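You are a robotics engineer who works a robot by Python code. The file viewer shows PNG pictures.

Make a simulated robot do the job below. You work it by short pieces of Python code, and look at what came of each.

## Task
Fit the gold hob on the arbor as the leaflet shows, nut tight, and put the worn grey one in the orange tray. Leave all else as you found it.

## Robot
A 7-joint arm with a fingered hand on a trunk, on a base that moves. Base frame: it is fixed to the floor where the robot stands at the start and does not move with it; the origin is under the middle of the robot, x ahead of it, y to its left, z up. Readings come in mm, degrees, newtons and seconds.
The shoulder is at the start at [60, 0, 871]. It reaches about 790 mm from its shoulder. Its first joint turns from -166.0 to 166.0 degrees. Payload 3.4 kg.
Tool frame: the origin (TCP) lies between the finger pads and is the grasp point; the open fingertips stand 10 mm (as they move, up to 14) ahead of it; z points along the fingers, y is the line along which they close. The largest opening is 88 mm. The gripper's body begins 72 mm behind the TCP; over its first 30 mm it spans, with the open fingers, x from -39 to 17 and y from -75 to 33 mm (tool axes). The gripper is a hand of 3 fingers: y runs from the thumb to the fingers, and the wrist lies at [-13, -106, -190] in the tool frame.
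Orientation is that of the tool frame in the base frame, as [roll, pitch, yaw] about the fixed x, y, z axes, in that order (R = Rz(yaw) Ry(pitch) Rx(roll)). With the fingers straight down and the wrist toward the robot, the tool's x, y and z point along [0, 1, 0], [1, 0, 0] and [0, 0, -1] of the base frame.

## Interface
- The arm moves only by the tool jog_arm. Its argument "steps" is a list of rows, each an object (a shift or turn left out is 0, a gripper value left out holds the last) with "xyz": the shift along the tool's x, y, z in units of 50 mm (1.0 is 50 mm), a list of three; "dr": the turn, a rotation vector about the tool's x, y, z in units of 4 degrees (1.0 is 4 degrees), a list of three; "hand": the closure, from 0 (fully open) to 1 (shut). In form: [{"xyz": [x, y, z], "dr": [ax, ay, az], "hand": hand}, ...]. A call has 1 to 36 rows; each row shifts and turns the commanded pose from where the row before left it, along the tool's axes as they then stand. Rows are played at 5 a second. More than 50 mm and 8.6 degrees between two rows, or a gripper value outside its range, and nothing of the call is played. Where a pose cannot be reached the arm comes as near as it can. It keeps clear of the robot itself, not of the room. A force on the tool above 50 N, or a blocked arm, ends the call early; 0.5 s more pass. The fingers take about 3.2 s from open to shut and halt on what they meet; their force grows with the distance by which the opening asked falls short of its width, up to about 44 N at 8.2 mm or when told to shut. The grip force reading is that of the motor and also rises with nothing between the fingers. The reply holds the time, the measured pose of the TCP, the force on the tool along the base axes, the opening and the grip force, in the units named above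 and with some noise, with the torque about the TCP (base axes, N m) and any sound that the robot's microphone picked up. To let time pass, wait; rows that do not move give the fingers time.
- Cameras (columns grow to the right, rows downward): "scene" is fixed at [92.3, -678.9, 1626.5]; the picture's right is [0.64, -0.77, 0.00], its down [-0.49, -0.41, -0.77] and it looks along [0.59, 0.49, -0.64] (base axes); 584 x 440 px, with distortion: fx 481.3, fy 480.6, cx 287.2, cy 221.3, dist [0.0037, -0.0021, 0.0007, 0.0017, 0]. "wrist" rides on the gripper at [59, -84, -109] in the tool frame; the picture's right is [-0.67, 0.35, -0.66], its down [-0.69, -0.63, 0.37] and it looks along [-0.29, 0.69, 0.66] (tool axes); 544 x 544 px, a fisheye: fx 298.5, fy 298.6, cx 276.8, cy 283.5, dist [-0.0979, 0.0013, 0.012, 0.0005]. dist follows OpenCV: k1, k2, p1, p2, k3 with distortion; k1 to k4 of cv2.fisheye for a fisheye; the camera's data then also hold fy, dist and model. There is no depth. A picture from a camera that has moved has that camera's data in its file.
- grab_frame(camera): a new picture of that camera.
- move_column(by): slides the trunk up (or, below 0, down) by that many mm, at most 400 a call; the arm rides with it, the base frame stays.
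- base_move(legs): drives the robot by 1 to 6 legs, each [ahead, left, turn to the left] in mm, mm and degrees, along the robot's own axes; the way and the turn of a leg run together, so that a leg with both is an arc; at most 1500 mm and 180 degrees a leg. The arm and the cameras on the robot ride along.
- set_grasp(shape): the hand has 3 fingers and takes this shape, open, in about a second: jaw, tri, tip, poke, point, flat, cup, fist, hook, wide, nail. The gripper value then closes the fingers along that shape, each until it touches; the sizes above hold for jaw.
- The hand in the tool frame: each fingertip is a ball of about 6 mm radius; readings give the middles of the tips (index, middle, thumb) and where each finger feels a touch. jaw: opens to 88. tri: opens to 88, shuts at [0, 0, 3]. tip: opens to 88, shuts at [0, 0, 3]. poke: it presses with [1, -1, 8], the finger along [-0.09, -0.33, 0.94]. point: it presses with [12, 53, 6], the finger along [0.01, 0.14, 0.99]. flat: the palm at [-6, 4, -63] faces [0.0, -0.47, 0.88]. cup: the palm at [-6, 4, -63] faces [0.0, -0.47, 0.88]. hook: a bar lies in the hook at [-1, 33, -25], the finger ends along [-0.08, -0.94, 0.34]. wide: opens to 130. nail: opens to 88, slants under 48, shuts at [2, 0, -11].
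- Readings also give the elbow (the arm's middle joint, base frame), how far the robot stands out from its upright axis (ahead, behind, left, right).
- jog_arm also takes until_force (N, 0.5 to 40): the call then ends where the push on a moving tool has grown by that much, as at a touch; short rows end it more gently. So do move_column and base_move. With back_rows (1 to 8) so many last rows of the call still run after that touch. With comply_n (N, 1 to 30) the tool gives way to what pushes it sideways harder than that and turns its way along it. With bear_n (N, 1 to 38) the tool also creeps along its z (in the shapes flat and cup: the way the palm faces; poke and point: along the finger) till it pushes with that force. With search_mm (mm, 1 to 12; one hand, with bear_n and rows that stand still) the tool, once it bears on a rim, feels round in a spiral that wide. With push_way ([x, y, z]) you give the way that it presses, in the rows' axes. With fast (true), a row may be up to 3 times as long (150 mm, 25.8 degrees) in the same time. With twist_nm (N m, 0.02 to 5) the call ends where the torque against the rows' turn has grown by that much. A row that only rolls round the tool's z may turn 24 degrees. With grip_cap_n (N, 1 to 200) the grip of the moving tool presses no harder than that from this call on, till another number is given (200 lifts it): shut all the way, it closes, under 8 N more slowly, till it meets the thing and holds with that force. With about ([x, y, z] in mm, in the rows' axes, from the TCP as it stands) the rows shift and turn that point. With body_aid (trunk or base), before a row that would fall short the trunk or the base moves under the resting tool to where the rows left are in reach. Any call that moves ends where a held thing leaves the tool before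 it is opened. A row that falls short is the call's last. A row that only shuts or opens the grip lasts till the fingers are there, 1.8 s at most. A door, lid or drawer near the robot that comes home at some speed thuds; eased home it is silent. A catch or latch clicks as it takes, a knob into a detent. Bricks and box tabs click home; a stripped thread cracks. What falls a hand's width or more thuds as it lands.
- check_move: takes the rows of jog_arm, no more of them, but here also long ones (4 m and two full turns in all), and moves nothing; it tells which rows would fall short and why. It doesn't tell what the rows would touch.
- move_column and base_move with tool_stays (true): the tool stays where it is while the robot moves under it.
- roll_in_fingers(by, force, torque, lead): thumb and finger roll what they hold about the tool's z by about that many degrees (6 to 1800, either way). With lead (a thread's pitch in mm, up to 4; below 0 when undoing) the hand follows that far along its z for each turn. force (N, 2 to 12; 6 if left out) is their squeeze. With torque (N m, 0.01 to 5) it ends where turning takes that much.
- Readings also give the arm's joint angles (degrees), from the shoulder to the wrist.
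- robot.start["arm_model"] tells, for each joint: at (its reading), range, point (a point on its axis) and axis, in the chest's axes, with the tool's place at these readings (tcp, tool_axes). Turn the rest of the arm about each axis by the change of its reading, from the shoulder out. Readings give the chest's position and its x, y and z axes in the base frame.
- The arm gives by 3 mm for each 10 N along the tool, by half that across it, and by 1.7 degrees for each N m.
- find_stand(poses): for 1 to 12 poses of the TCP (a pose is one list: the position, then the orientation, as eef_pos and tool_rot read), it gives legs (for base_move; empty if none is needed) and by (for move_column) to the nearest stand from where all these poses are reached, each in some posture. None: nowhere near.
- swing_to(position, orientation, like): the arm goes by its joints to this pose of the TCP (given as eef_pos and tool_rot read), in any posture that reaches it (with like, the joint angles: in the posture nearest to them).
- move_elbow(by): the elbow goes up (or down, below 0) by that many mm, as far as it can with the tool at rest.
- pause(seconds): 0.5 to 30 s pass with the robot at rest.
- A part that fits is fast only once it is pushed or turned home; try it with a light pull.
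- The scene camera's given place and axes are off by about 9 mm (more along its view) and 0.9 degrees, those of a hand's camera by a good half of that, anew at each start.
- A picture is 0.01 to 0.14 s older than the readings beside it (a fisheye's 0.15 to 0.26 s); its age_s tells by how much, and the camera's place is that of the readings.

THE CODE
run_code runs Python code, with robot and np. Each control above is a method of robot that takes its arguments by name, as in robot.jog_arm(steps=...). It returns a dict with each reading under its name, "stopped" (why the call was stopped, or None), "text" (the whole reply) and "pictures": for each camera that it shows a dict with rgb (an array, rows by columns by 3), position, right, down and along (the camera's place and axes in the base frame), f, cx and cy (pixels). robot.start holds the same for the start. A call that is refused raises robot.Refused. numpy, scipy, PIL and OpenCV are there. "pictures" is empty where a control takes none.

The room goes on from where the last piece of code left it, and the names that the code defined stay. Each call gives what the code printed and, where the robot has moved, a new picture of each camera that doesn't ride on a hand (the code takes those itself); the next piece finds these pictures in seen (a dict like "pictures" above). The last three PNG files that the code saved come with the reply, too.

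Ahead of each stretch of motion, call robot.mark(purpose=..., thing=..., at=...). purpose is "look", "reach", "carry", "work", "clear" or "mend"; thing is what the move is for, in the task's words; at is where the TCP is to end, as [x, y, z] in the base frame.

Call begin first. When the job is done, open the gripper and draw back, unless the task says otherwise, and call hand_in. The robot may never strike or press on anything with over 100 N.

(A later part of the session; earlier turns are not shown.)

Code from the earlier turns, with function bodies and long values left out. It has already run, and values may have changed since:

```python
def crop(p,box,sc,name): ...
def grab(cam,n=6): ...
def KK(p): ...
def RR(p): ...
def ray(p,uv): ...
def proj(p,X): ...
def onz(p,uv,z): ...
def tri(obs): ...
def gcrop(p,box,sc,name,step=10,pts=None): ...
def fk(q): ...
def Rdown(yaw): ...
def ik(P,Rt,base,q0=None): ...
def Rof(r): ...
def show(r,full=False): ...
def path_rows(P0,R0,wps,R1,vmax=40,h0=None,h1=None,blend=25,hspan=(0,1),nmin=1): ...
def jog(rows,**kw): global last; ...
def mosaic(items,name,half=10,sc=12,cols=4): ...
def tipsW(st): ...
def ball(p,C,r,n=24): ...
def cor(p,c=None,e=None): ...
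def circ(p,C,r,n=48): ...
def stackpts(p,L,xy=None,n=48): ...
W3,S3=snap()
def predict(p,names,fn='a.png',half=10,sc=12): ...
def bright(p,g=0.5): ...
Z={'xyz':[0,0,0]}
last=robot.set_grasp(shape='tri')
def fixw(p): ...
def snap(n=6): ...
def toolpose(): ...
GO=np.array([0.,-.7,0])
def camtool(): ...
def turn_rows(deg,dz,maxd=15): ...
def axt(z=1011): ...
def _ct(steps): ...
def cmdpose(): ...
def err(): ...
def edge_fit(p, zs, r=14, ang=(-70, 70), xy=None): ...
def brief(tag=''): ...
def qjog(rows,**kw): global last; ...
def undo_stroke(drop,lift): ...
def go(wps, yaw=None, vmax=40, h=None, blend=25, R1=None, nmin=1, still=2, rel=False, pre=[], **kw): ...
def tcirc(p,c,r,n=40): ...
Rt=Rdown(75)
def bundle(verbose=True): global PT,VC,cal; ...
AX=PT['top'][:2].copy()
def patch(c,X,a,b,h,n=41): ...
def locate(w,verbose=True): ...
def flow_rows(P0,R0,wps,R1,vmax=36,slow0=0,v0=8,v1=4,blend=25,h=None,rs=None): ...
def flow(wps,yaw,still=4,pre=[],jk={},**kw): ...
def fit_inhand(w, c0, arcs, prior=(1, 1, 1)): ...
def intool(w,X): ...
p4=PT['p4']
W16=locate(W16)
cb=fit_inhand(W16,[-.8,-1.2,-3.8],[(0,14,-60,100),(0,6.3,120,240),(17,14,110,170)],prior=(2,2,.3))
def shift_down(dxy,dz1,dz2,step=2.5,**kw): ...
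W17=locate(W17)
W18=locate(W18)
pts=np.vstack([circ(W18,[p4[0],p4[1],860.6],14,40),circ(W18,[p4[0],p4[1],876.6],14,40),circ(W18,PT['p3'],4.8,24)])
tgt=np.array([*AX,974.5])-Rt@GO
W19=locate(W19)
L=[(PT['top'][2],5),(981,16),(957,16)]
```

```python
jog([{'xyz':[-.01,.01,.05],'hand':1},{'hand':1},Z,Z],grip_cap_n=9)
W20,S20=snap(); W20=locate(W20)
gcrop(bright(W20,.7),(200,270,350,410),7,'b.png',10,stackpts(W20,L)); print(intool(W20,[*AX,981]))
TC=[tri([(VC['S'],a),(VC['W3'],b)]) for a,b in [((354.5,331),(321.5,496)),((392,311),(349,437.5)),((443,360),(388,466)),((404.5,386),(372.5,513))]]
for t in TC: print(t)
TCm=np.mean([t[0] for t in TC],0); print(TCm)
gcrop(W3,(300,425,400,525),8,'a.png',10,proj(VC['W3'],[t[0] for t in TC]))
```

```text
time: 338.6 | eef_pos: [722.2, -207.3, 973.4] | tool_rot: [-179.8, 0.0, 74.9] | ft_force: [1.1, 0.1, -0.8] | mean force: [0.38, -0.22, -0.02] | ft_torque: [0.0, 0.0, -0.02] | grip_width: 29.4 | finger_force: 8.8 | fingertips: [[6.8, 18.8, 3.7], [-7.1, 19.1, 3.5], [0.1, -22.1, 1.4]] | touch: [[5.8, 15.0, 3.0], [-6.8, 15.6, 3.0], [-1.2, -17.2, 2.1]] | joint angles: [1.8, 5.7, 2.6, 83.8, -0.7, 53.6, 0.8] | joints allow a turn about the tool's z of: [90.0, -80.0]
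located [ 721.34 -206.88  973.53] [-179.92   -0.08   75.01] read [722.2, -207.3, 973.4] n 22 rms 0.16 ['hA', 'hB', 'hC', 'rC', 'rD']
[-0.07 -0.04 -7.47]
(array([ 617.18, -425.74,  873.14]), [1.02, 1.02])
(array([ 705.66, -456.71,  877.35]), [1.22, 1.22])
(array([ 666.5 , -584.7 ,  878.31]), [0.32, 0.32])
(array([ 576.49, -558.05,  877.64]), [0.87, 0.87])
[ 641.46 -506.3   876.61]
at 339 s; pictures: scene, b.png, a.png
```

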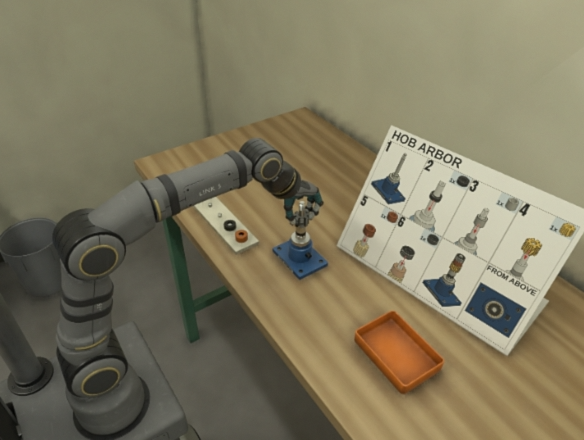

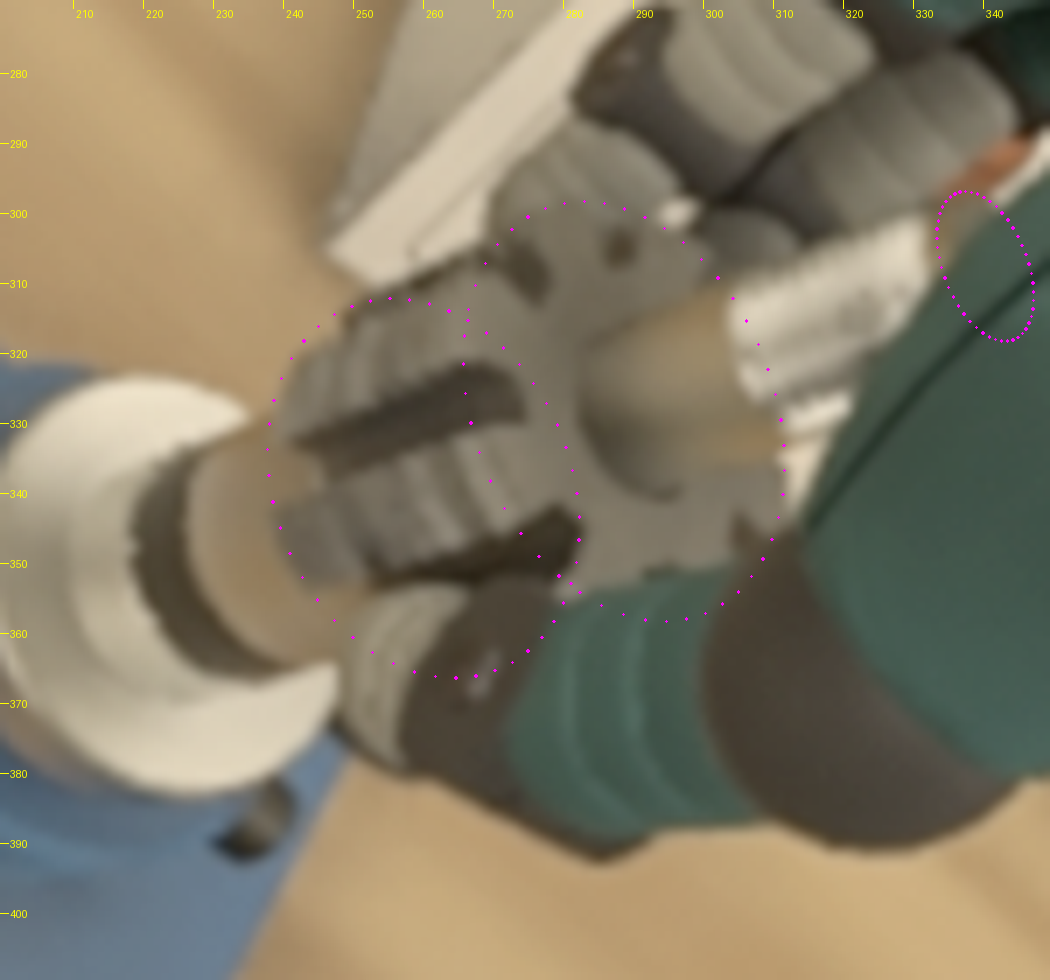

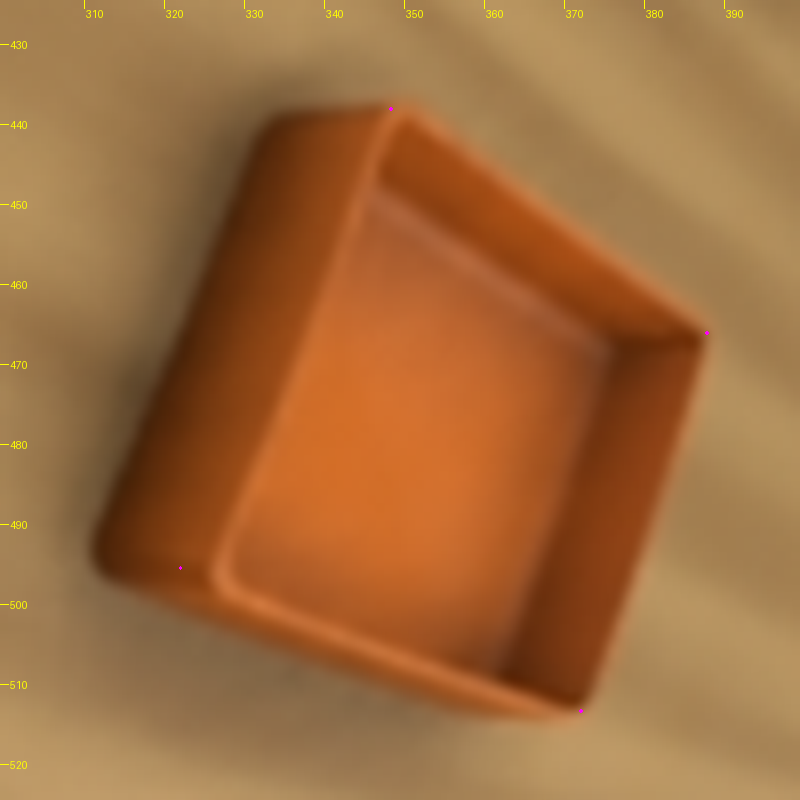

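```python
robot.mark(purpose='carry',thing='worn grey hob (to the orange tray)',at=[643,-500,873])
flow([90,[660,-440,1020],[643,-500,950],[643,-500,884]],55,slow0=62,v0=10,v1=5,blend=25,still=0)
jog([{'xyz':[0,0,.06]}]*6,until_force=2.5)
W21,S21=snap()
gcrop(bright(W21,.7),(120,200,400,480),3.5,'a.png',20)
gcrop(S21,(265,190,335,285),10,'b.png',10)
```

```text
time: 343.4 | eef_pos: [643.0, -500.0, 884.2] | tool_rot: [180.0, -0.1, 54.9] | ft_force: [0.5, 0.3, -0.7] | ft_torque: [0.03, 0.01, -0.04] | grip_width: 26.7 | finger_force: 9.1 | fingertips: [[7.0, 17.3, 4.0], [-7.8, 19.3, 2.9], [0.1, -22.1, 1.4]] | touch: [[6.2, 14.6, 4.5], [-6.8, 15.4, 2.9], [-1.1, -17.7, 2.7]] | joint angles: [29.9, 25.4, -7.5, 74.3, 17.9, 45.6, -24.2] | joints allow a turn about the tool's z of: [90.0, -50.0]
   aim [ 643. -500.  884.] 21
time: 345.4 | eef_pos: [644.1, -501.5, 869.3] | tool_rot: [180.0, -0.1, 54.9] | ft_force: [0.1, -0.7, -0.1] | ft_torque: [-0.04, -0.03, 0.03] | grip_width: 27.1 | finger_force: 9.6 | fingertips: [[7.0, 17.3, 4.0], [-7.8, 19.3, 2.9], [0.1, -22.1, 1.4]] | touch: [[6.0, 14.3, 3.8], [-6.6, 14.9, 3.0], [-1.9, -16.4, 2.0]] | joint angles: [30.0, 26.1, -7.1, 75.9, 18.4, 43.3, -24.9] | joints allow a turn about the tool's z of: [90.0, -50.0] | stopped in row 6: the force on the tool changed by as much as was asked; the commanded pose now lies on the row's line, as far along as the tool got
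at 345 s; pictures: scene, a.png, b.png
```

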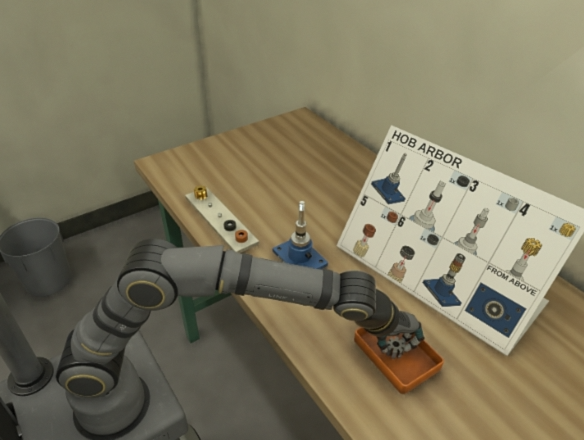

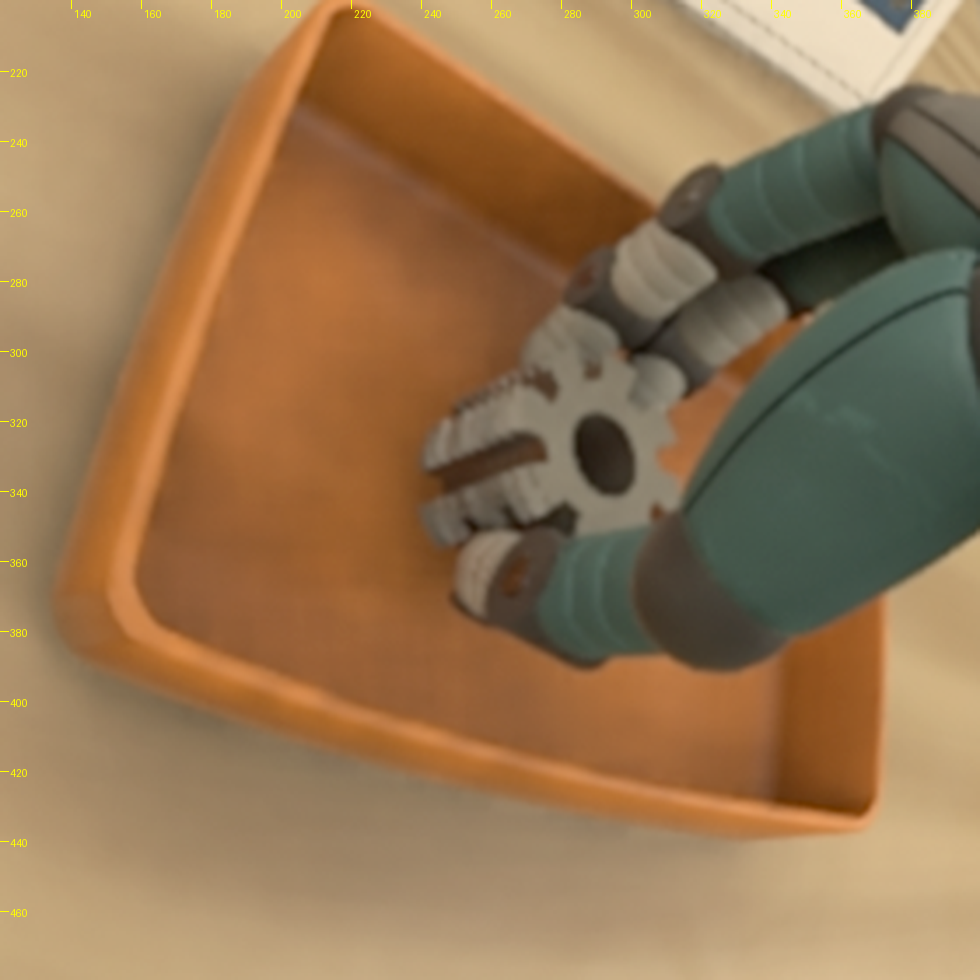

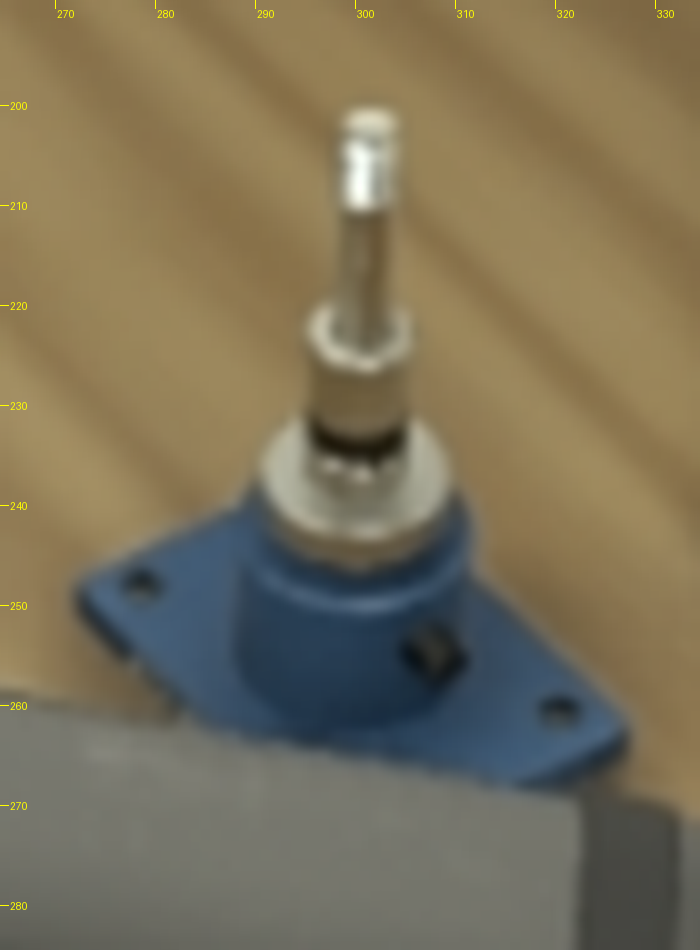

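```python
robot.mark(purpose='clear',thing='worn grey hob',at=[643,-500,920])
jog([{'hand':.45}])
Rg=Rdown(85); tgt=np.array([720.6,126.0,877])-Rg@GO
robot.mark(purpose='reach',thing='gold hob',at=tgt.tolist())
flow([70,[640,-300,1045],[672,-90,1045],[tgt[0],tgt[1],960],tgt],85,v0=12,vmax=42,blend=45)
W22,S22=snap(); W22=locate(W22)
G=np.array([720.6,126.0,885])
pts=np.vstack([circ(W22,G,16,40),circ(W22,G,6.3,24),circ(W22,G-[0,0,24],16,40),circ(W22,PT['p1'],4.8,24),proj(cor(W22),[PT['rA'],PT['rB']])])
gcrop(bright(W22,.8),(170,260,340,420),6,'a.png',10,pts); print(intool(W22,G))
```

```text
time: 346.7 | eef_pos: [644.0, -501.3, 869.1] | tool_rot: [180.0, -0.1, 54.9] | ft_force: [-0.1, 0.5, -1.0] | mean force: [-0.02, -0.03, 0.27] | ft_torque: [-0.01, 0.03, -0.01] | grip_width: 47.6 | finger_force: 0.0 | fingertips: [[7.3, 29.3, 4.3], [-8.5, 29.6, 4.0], [0.8, -31.0, 1.4]] | joint angles: [30.1, 26.1, -7.1, 76.0, 18.4, 43.2, -25.0] | joints allow a turn about the tool's z of: [90.0, -50.0]
time: 352.2 | eef_pos: [721.6, 124.8, 877.4] | tool_rot: [179.8, 0.0, 84.9] | ft_force: [0.6, -0.5, 1.1] | mean force: [0.23, 0.31, -0.11] | ft_torque: [-0.01, -0.01, 0.01] | grip_width: 48.3 | finger_force: 0.1 | fingertips: [[7.3, 29.3, 4.3], [-8.5, 29.6, 4.0], [0.8, -31.0, 1.4]] | joint angles: [-21.4, 19.4, 31.7, 87.1, -42.3, 52.3, 58.4] | joints allow a turn about the tool's z of: [70.0, -120.0]
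   aim [721.3  125.94 877.  ] 27
Traceback (most recent call last):
  File "code43", line 7, in <module>
    W22,S22=snap(); W22=locate(W22)
                        ~~~~~~^^^^^
  File "code36", line 67, in locate
    if verbose: print('located',P,Rot.from_matrix(R).as_euler('xyz',degrees=True),'read',st['eef_pos'],'n',len(O),'rms',np.sqrt(np.mean((s.fun[:-6]*.25)**2)).round(2),[o[0] for o in O if o[0][0]!='L'])
                                                                                                                                         ^
UnboundLocalError: cannot access local variable 's' where it is not associated with a value
at 352 s; pictures: scene
```

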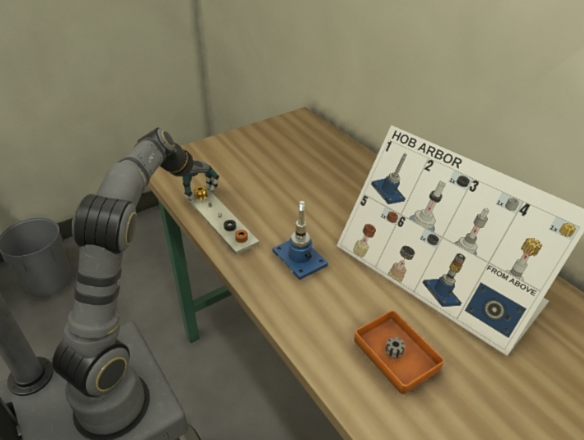

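```python
G=np.array([720.6,126.0,885])
pts=np.vstack([circ(W22,G,16,40),circ(W22,G,6.3,24),circ(W22,G-[0,0,24],16,40),circ(W22,PT['p1'],4.8,24),proj(cor(W22),[PT['rA'],PT['rB']])])
gcrop(bright(W22,.8),(170,260,340,420),6,'a.png',10,pts); print(intool(W22,G))
gcrop(bright(W21,.8),(225,280,335,380),10,'b.png',10)
gcrop(W21,(0,0,544,544),2,'c.png',50)
```

```text
[ 1.11 -1.08 -7.6 ]
at 352 s; pictures: a.png, b.png, c.png
```

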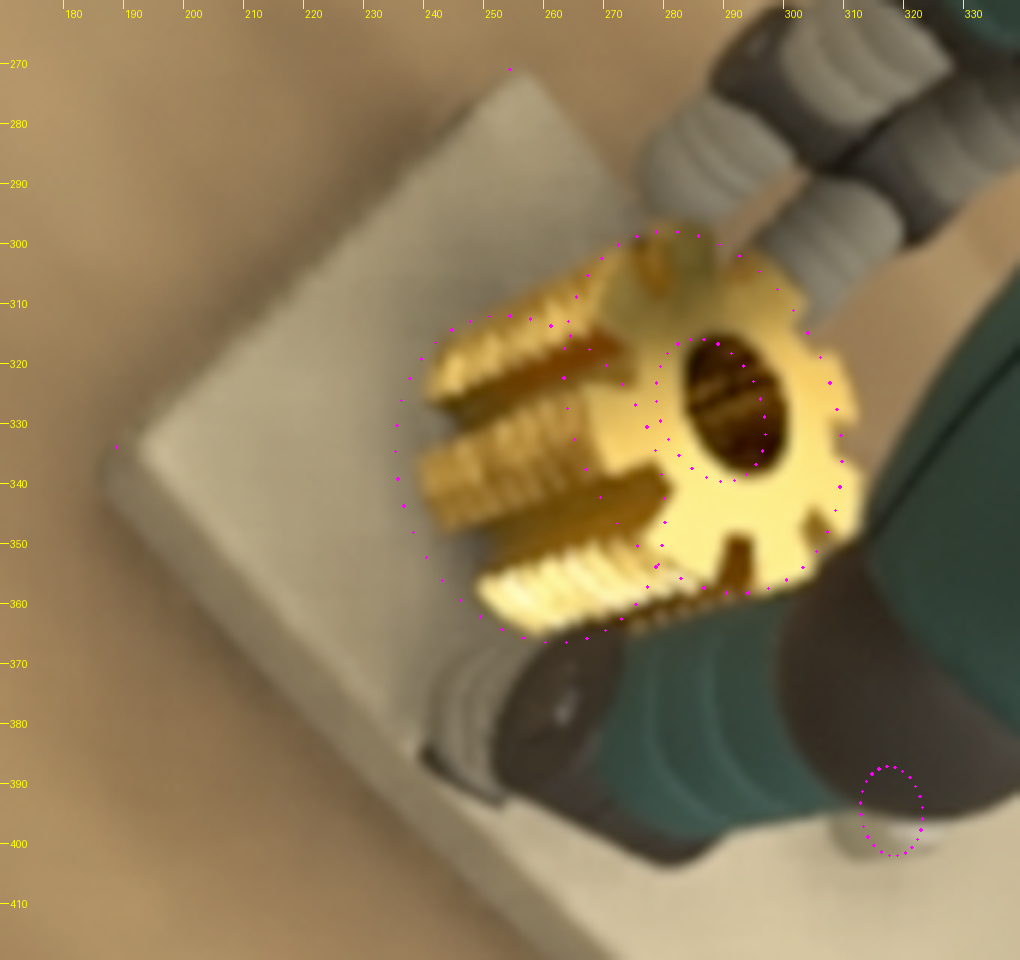

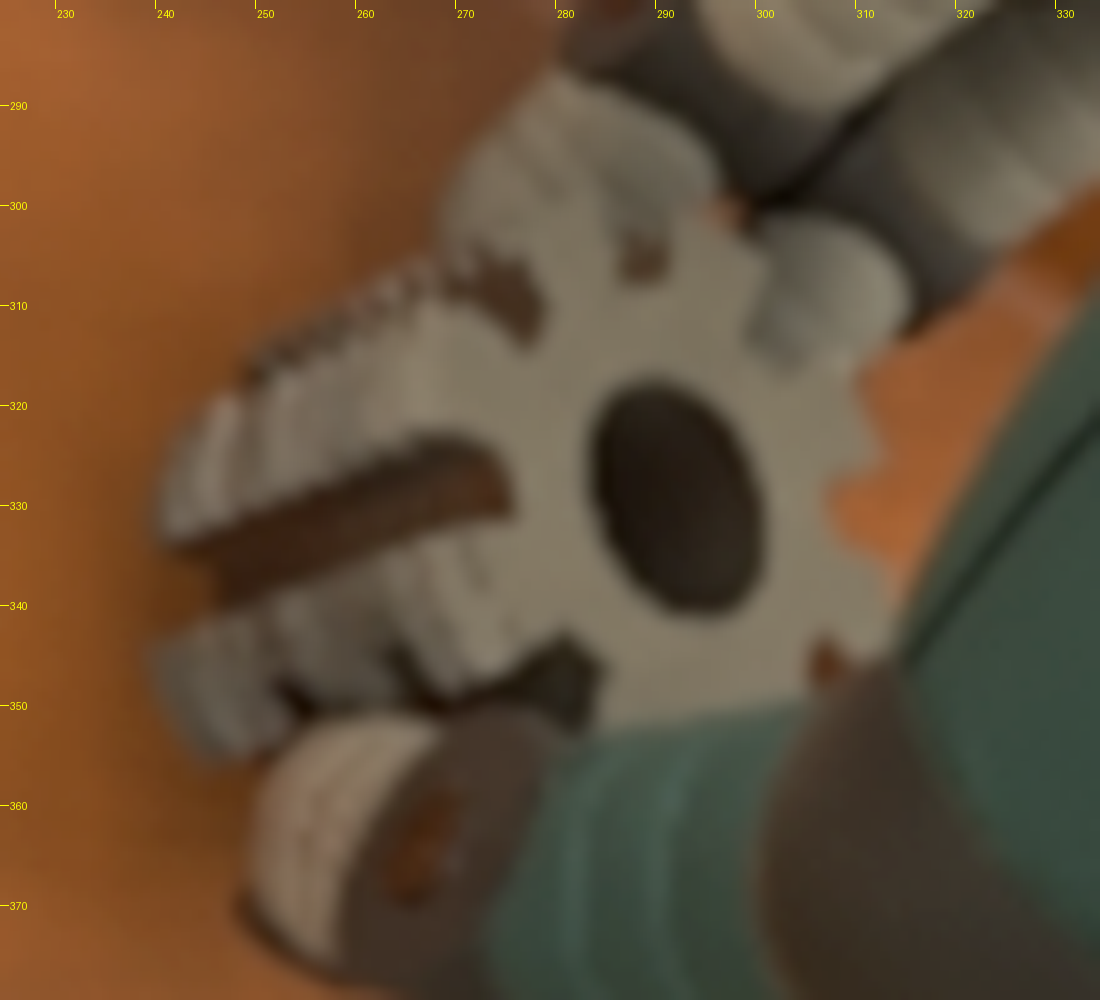

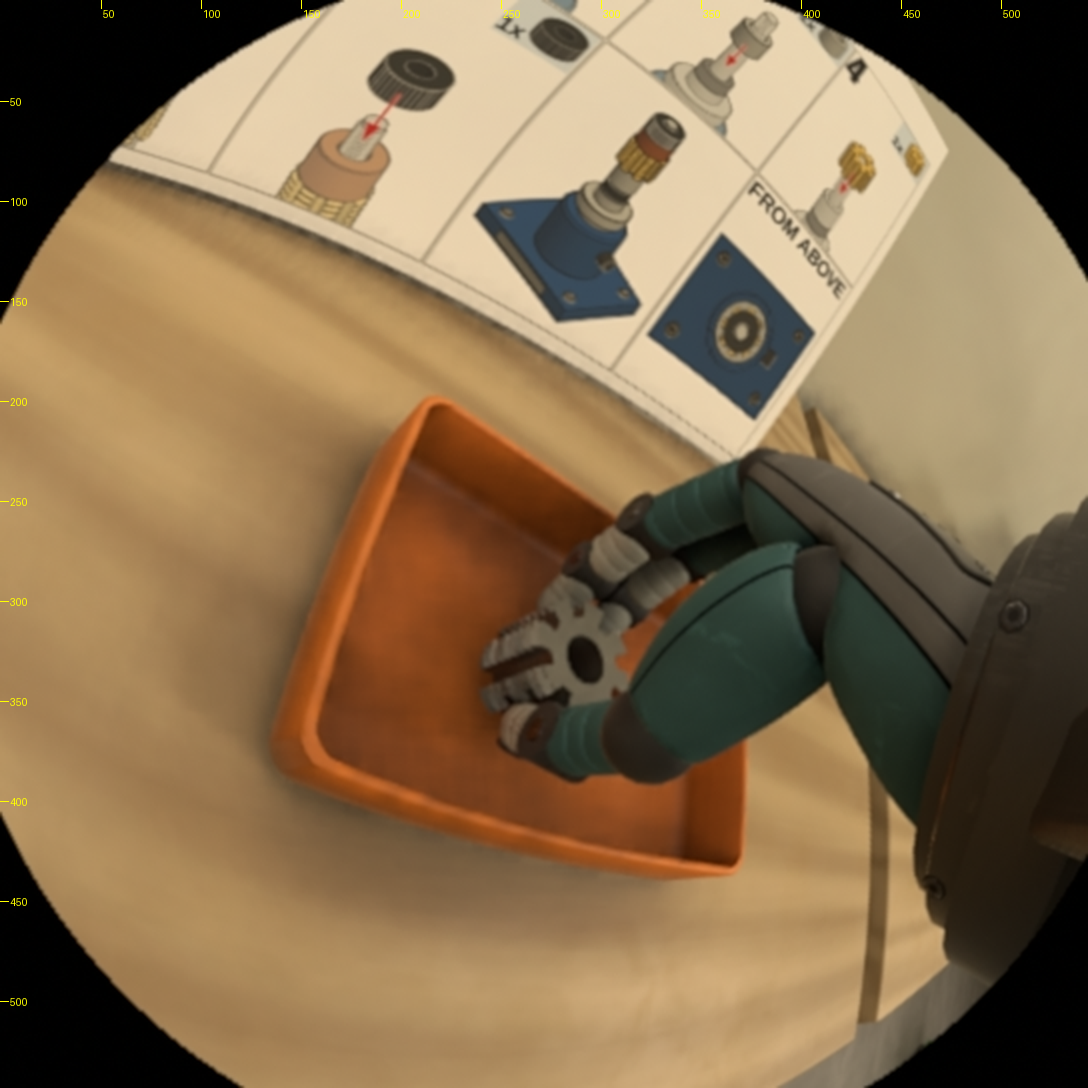

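```python
jog([{'xyz':[0,.012,0],'hand':1},{'hand':1},Z,Z],grip_cap_n=9)
W23,_=snap()
assert 24<last['grip_width']<34
tgt=np.array([*AX,1036])-Rt@GO
robot.mark(purpose='carry',thing='gold hob (onto the arbor)',at=[tgt[0],tgt[1],973.5])
flow([60,[715,-80,1062],[tgt[0],tgt[1],1062],tgt],75,slow0=12,v0=7,vmax=38,blend=35)
W24,S24=snap(); W24=locate(W24)
cg=fit_inhand(W24,[-.2,-.7,-8],[(0,6.1,0,360)],prior=(1,1,.5))
cgrey=fit_inhand(W21,[-.2,-.7,-8],[(0,6.1,0,360)],prior=(1,1,.5))
pts=np.vstack([circ(W24,PT['top'],5,24),circ(W24,[*AX,993],6,24),tcirc(W24,cg,16),tcirc(W24,cg+[0,0,24],16),tcirc(W24,cg,6.1)])
gcrop(bright(W24,.8),(200,280,330,400),8,'a.png',10,pts); print(intool(W24,PT['top']))
gcrop(S24,(275,165,330,225),16,'b.png',10)
```

```text
time: 354.2 | eef_pos: [723.7, 126.1, 876.2] | tool_rot: [179.7, 0.0, 84.9] | ft_force: [-0.4, 0.0, 0.6] | mean force: [0.16, -0.13, 0.16] | ft_torque: [-0.02, -0.04, 0.01] | grip_width: 27.0 | finger_force: 8.8 | fingertips: [[6.8, 19.3, 3.3], [-8.3, 18.2, 3.4], [1.3, -20.7, 2.0]] | touch: [[3.9, 16.4, 2.9], [-6.0, 14.9, 2.6], [0.8, -17.0, 2.2]] | joint angles: [-21.6, 19.8, 31.6, 86.7, -42.5, 52.4, 58.5] | joints allow a turn about the tool's z of: [70.0, -120.0]
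time: 358.5 | eef_pos: [721.6, -207.6, 1036.1] | tool_rot: [-180.0, 0.2, 75.0] | ft_force: [-0.8, 0.1, -1.1] | mean force: [0.15, -0.32, -1.19] | ft_torque: [-0.01, -0.01, -0.04] | grip_width: 24.8 | finger_force: 9.0 | fingertips: [[8.4, 18.1, 4.0], [-8.3, 18.2, 3.4], [1.0, -21.0, 3.5]] | touch: [[6.3, 15.2, 4.1], [-6.4, 14.2, 3.1], [1.7, -17.1, 2.4]] | joint angles: [13.9, 9.6, 17.6, 67.6, -4.8, 66.3, 2.8] | joints allow a turn about the tool's z of: [70.0, -60.0]
   aim [ 721.97 -207.13 1036.  ] 21
located [ 721.55 -207.18 1035.8 ] [-179.99    0.14   75.02] read [721.6, -207.6, 1036.1] n 21 rms 0.14 ['hA', 'hB', 'hC', 'rC', 'rD']
in hand [-0.53 -0.39 -9.57] n 45 rms 0.55
in hand [-1.04 -0.64 -8.44] n 45 rms 0.4
[ 0.21 -0.3  22.19]
at 359 s; pictures: scene, a.png, b.png
```

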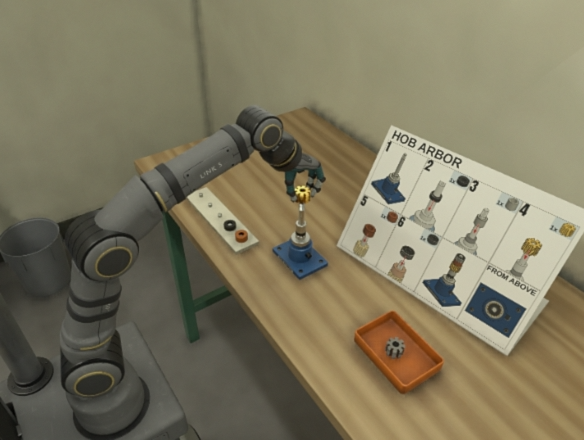

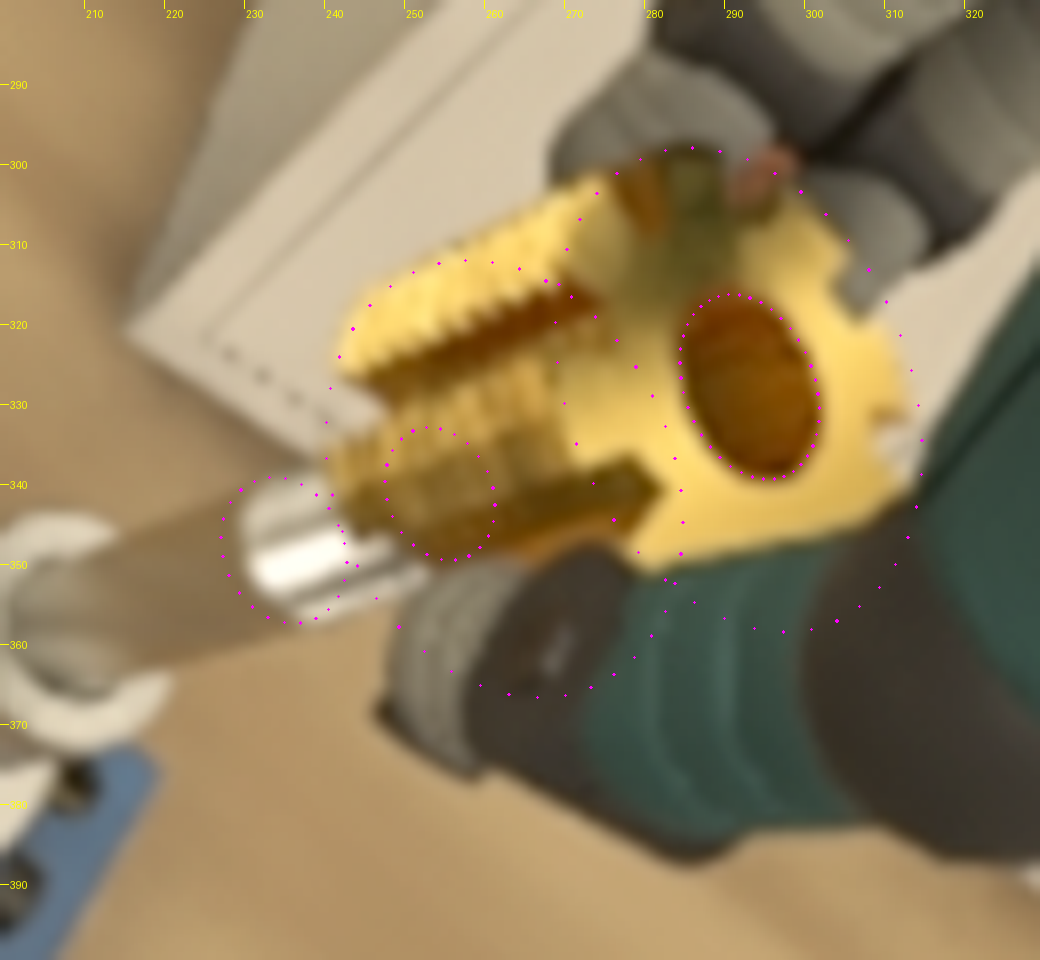

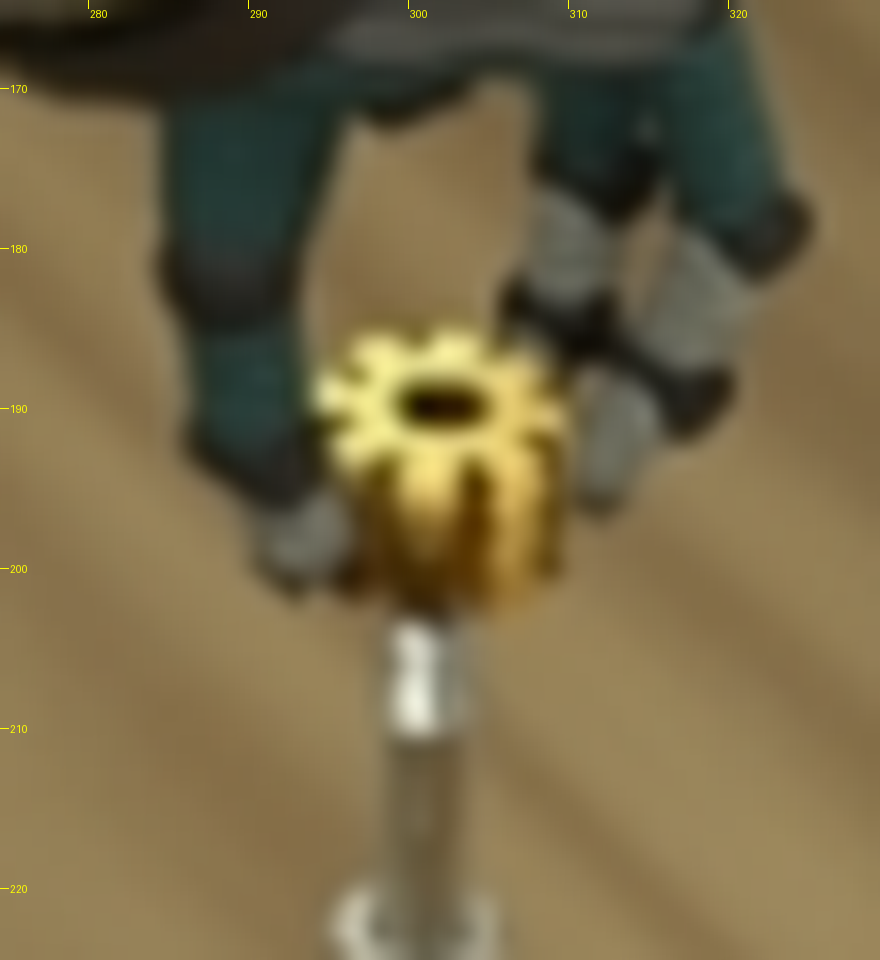

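```python
sb=np.array([301.4,201.6])-proj(VC['S'],PT['top'])[0]
X,e=tri([(VC['S'],np.array([302.1,189.8])-sb),(cor(W24),(293.2,327.7))]); print(sb,X,e,intool(W24,X))
d=intool(W24,PT['top'])[:2]-(intool(W24,X)[:2]+cg[:2]+np.array([.3,-.7]))/3; print(d)
rows=[{'xyz':[d[0]/50,d[1]/50,.05]}]+[{'xyz':[0,0,.04]}]*5+[{'xyz':[0,0,.06]}]*2+[{'xyz':[0,0,.1]}]*8+[{'xyz':[0,0,.06]}]*3
jog(rows,until_force=5)
W25,S25=snap(); W25=locate(W25)
pts=np.vstack([circ(W25,PT['top'],5,24),circ(W25,[*AX,981.3],16,40),circ(W25,[*AX,957.5],16,40)])
gcrop(bright(W25,.8),(200,280,350,400),7,'a.png',10,pts); print(intool(W25,PT['top']))
```

```text
[-0.04 -0.28] [ 721.21 -207.77 1044.78] [0.19, 0.19] [-0.68 -0.17 -8.98]
[0.52 0.12]
time: 363.2 | eef_pos: [722.7, -205.7, 970.9] | tool_rot: [-180.0, 0.2, 75.0] | ft_force: [-0.9, 0.7, 1.2] | ft_torque: [0.03, 0.03, -0.02] | grip_width: 27.1 | finger_force: 8.9 | fingertips: [[6.8, 18.2, 2.9], [-8.3, 18.2, 3.4], [0.0, -21.1, 2.5]] | touch: [[5.0, 15.1, 2.7], [-5.8, 14.9, 3.0], [0.0, -17.9, 2.6]] | joint angles: [14.6, 6.1, 16.8, 83.9, -3.4, 53.4, 2.5] | joints allow a turn about the tool's z of: [90.0, -80.0] | stopped in row 19: the force on the tool changed by as much as was asked; the commanded pose now lies on the row's line, as far along as the tool got
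located [ 722.05 -206.55  971.39] [-179.97    0.14   75.02] read [722.7, -205.7, 970.9] n 21 rms 0.16 ['hA', 'hB', 'rC', 'rD']
[ -0.69  -0.66 -42.21]
at 363 s; pictures: scene, a.png
```

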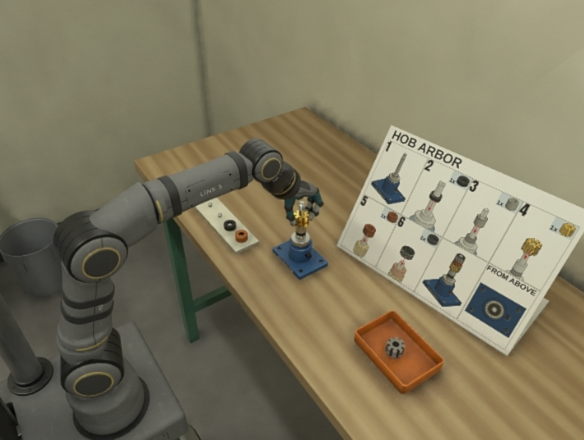

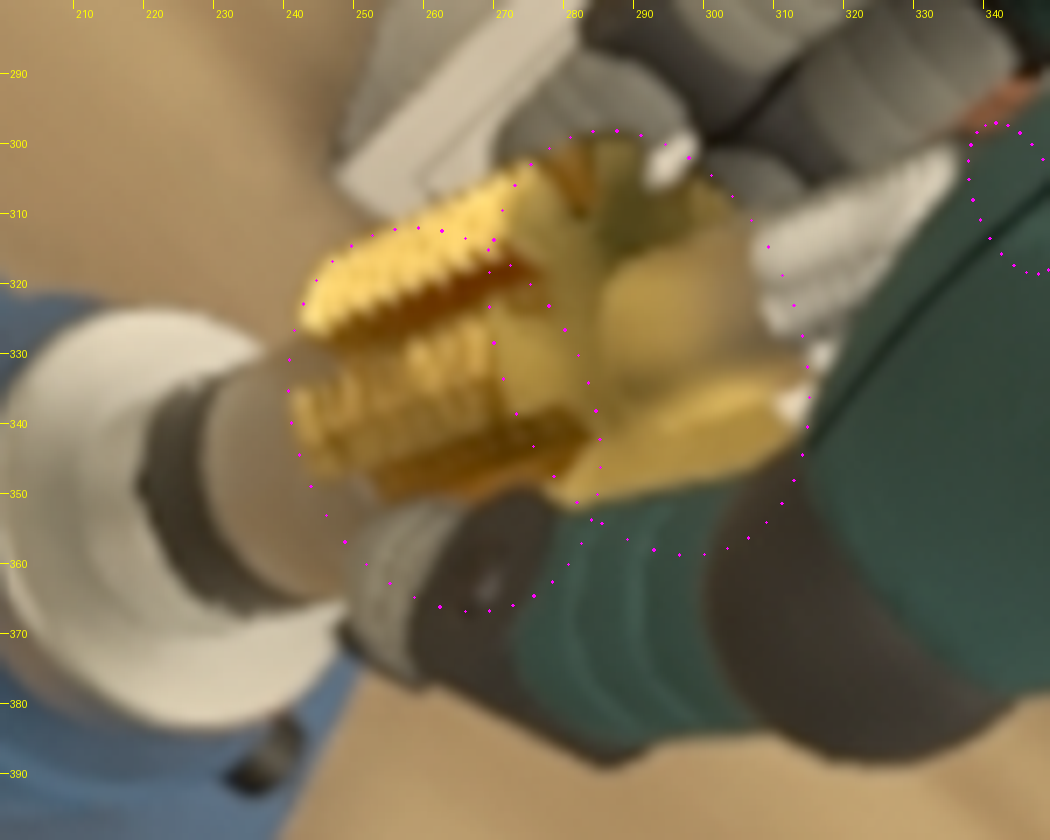

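```python
robot.mark(purpose='clear',thing='gold hob',at=[722,-207,1040])
jog([{'hand':.47}])
tgt=np.array([671.3,-67.3,874.3])-Rt@GO
robot.mark(purpose='reach',thing='brown spacer',at=tgt.tolist())
flow([85,[tgt[0]+8,tgt[1]-35,1020],[tgt[0],tgt[1],940],tgt],75,slow0=55,v0=16,blend=25)
W26,S26=snap(); W26=locate(W26)
cb=fit_inhand(W26,intool(W26,[671.3,-67.3,877.5]),[(0,14,-60,100),(0,6.1,0,360),(16,14,110,170)],prior=(2,2,.5))
pts=np.vstack([tcirc(W26,cb,14),tcirc(W26,cb+[0,0,16],14),tcirc(W26,cb,6.1)])
gcrop(bright(W26,.8),(200,270,330,410),7,'a.png',10,pts)
```

```text
time: 364.9 | eef_pos: [721.9, -207.2, 971.8] | tool_rot: [-180.0, 0.2, 75.0] | ft_force: [0.6, 0.6, -0.4] | mean force: [0.23, 0.06, 0.42] | ft_torque: [0.02, 0.01, 0.0] | grip_width: 46.1 | finger_force: 0.1 | fingertips: [[7.2, 28.8, 2.9], [-6.7, 29.2, 3.2], [-0.1, -30.5, 2.7]] | joint angles: [14.7, 5.8, 16.8, 84.3, -3.3, 53.3, 2.4] | joints allow a turn about the tool's z of: [90.0, -80.0]
time: 368.5 | eef_pos: [672.0, -68.1, 876.2] | tool_rot: [-180.0, 0.2, 75.0] | ft_force: [-0.5, -0.4, 0.4] | mean force: [0.14, 0.11, 0.24] | ft_torque: [0.0, -0.01, 0.0] | grip_width: 46.0 | finger_force: 0.0 | fingertips: [[7.2, 28.8, 2.9], [-6.7, 29.2, 3.2], [-0.1, -30.5, 2.7]] | joint angles: [4.7, -6.6, 26.6, 114.5, -17.1, 38.1, 32.8] | joints allow a turn about the tool's z of: [110.0, -150.0]
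   aim [671.98 -67.48 874.3 ] 18
located [671.16 -67.71 874.99] [179.98   0.24  75.04] read [672.0, -68.1, 876.2] n 10 rms 0.13 []
in hand [-0.32 -0.08 -2.76] n 71 rms 0.99
at 369 s; pictures: scene, a.png
```

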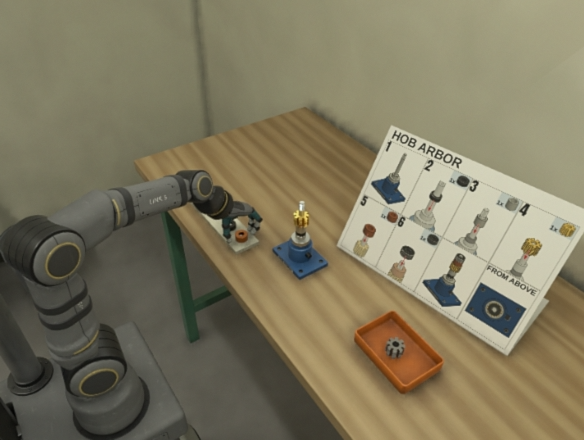

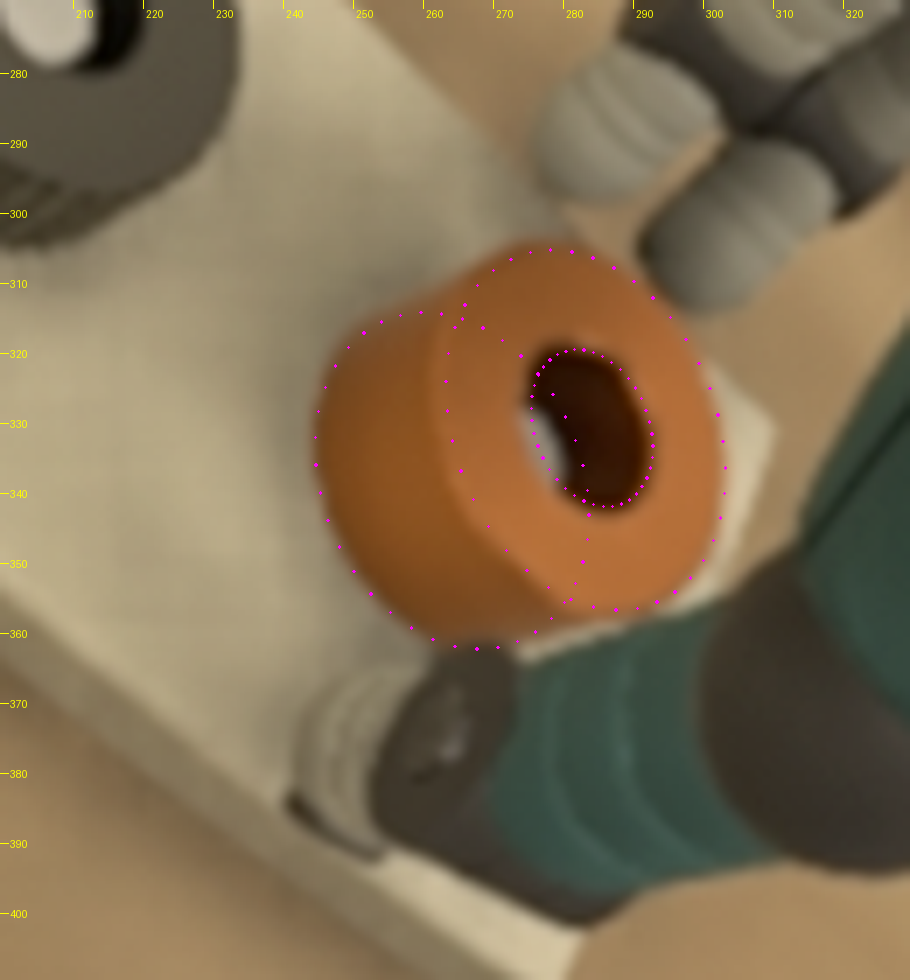

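```python
jog([{'xyz':[0,.008,.025],'hand':1},{'hand':1},Z,Z],grip_cap_n=8)
assert 19<last['grip_width']<30
tgt=np.array([*AX,1032])-Rt@np.array([-.4,-.7,0])
robot.mark(purpose='carry',thing='brown spacer (onto the arbor)',at=[tgt[0],tgt[1],993])
flow([70,[700,-140,1058],[tgt[0],tgt[1],1058],tgt],75,slow0=12,v0=7,vmax=34,blend=35)
W27,S27=snap(); W27=locate(W27)
cb=fit_inhand(W27,[-.3,-.7,-4],[(0,14,-60,70),(0,6.2,0,360),(16,14,120,230)],prior=(1,1,.5))
pts=np.vstack([circ(W27,PT['top'],5,24),circ(W27,[*AX,994],6,24),tcirc(W27,cb,14),tcirc(W27,cb+[0,0,16],14),tcirc(W27,cb,6.2)])
gcrop(bright(W27,.8),(200,280,330,400),8,'a.png',10,pts); print(intool(W27,PT['top']))
def world(w,c): return np.array(w['st']['eef_pos'])+Rof(w['st'])@np.array(c)
gcrop(S27,(275,165,330,225),16,'b.png',10,np.vstack([circ(S27,world(W27,cb),6.2,24),circ(S27,world(W27,cb),14,40)])+sb)
```

```text
time: 369.9 | eef_pos: [672.8, -68.2, 874.5] | tool_rot: [-180.0, 0.2, 75.0] | ft_force: [-0.2, 0.2, 0.2] | mean force: [0.21, -0.2, 0.25] | ft_torque: [0.02, -0.05, 0.03] | grip_width: 24.7 | finger_force: 8.2 | fingertips: [[6.3, 16.7, 2.9], [-7.3, 16.8, 3.0], [0.1, -20.3, 2.1]] | touch: [[5.9, 13.3, 3.5], [-5.1, 13.1, 3.3], [-0.9, -15.5, 2.7]] | joint angles: [4.7, -6.4, 26.7, 114.7, -17.4, 37.8, 33.2] | joints allow a turn about the tool's z of: [110.0, -150.0]
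time: 373.4 | eef_pos: [720.6, -207.8, 1033.0] | tool_rot: [-180.0, 0.2, 75.0] | ft_force: [-0.6, -0.4, -1.0] | mean force: [-0.25, -0.07, -0.76] | ft_torque: [0.0, -0.03, 0.02] | grip_width: 24.9 | finger_force: 8.3 | fingertips: [[7.4, 16.5, 2.8], [-7.3, 16.8, 3.0], [0.1, -19.3, 1.5]] | touch: [[6.1, 12.8, 3.4], [-7.2, 14.3, 2.7], [-1.1, -15.5, 1.7]] | joint angles: [12.3, 8.7, 15.2, 69.3, -3.9, 65.3, 2.3] | joints allow a turn about the tool's z of: [70.0, -60.0]
   aim [ 722.07 -206.75 1032.  ] 17
located [ 719.58 -207.38 1031.91] [-179.94    0.14   74.99] read [720.6, -207.8, 1033.0] n 20 rms 0.14 ['hA', 'hB', 'hC', 'rC', 'rD']
in hand [-1.01 -1.16 -4.72] n 72 rms 0.75
[ 0.91  1.56 18.3 ]
at 373 s; pictures: scene, a.png, b.png
```

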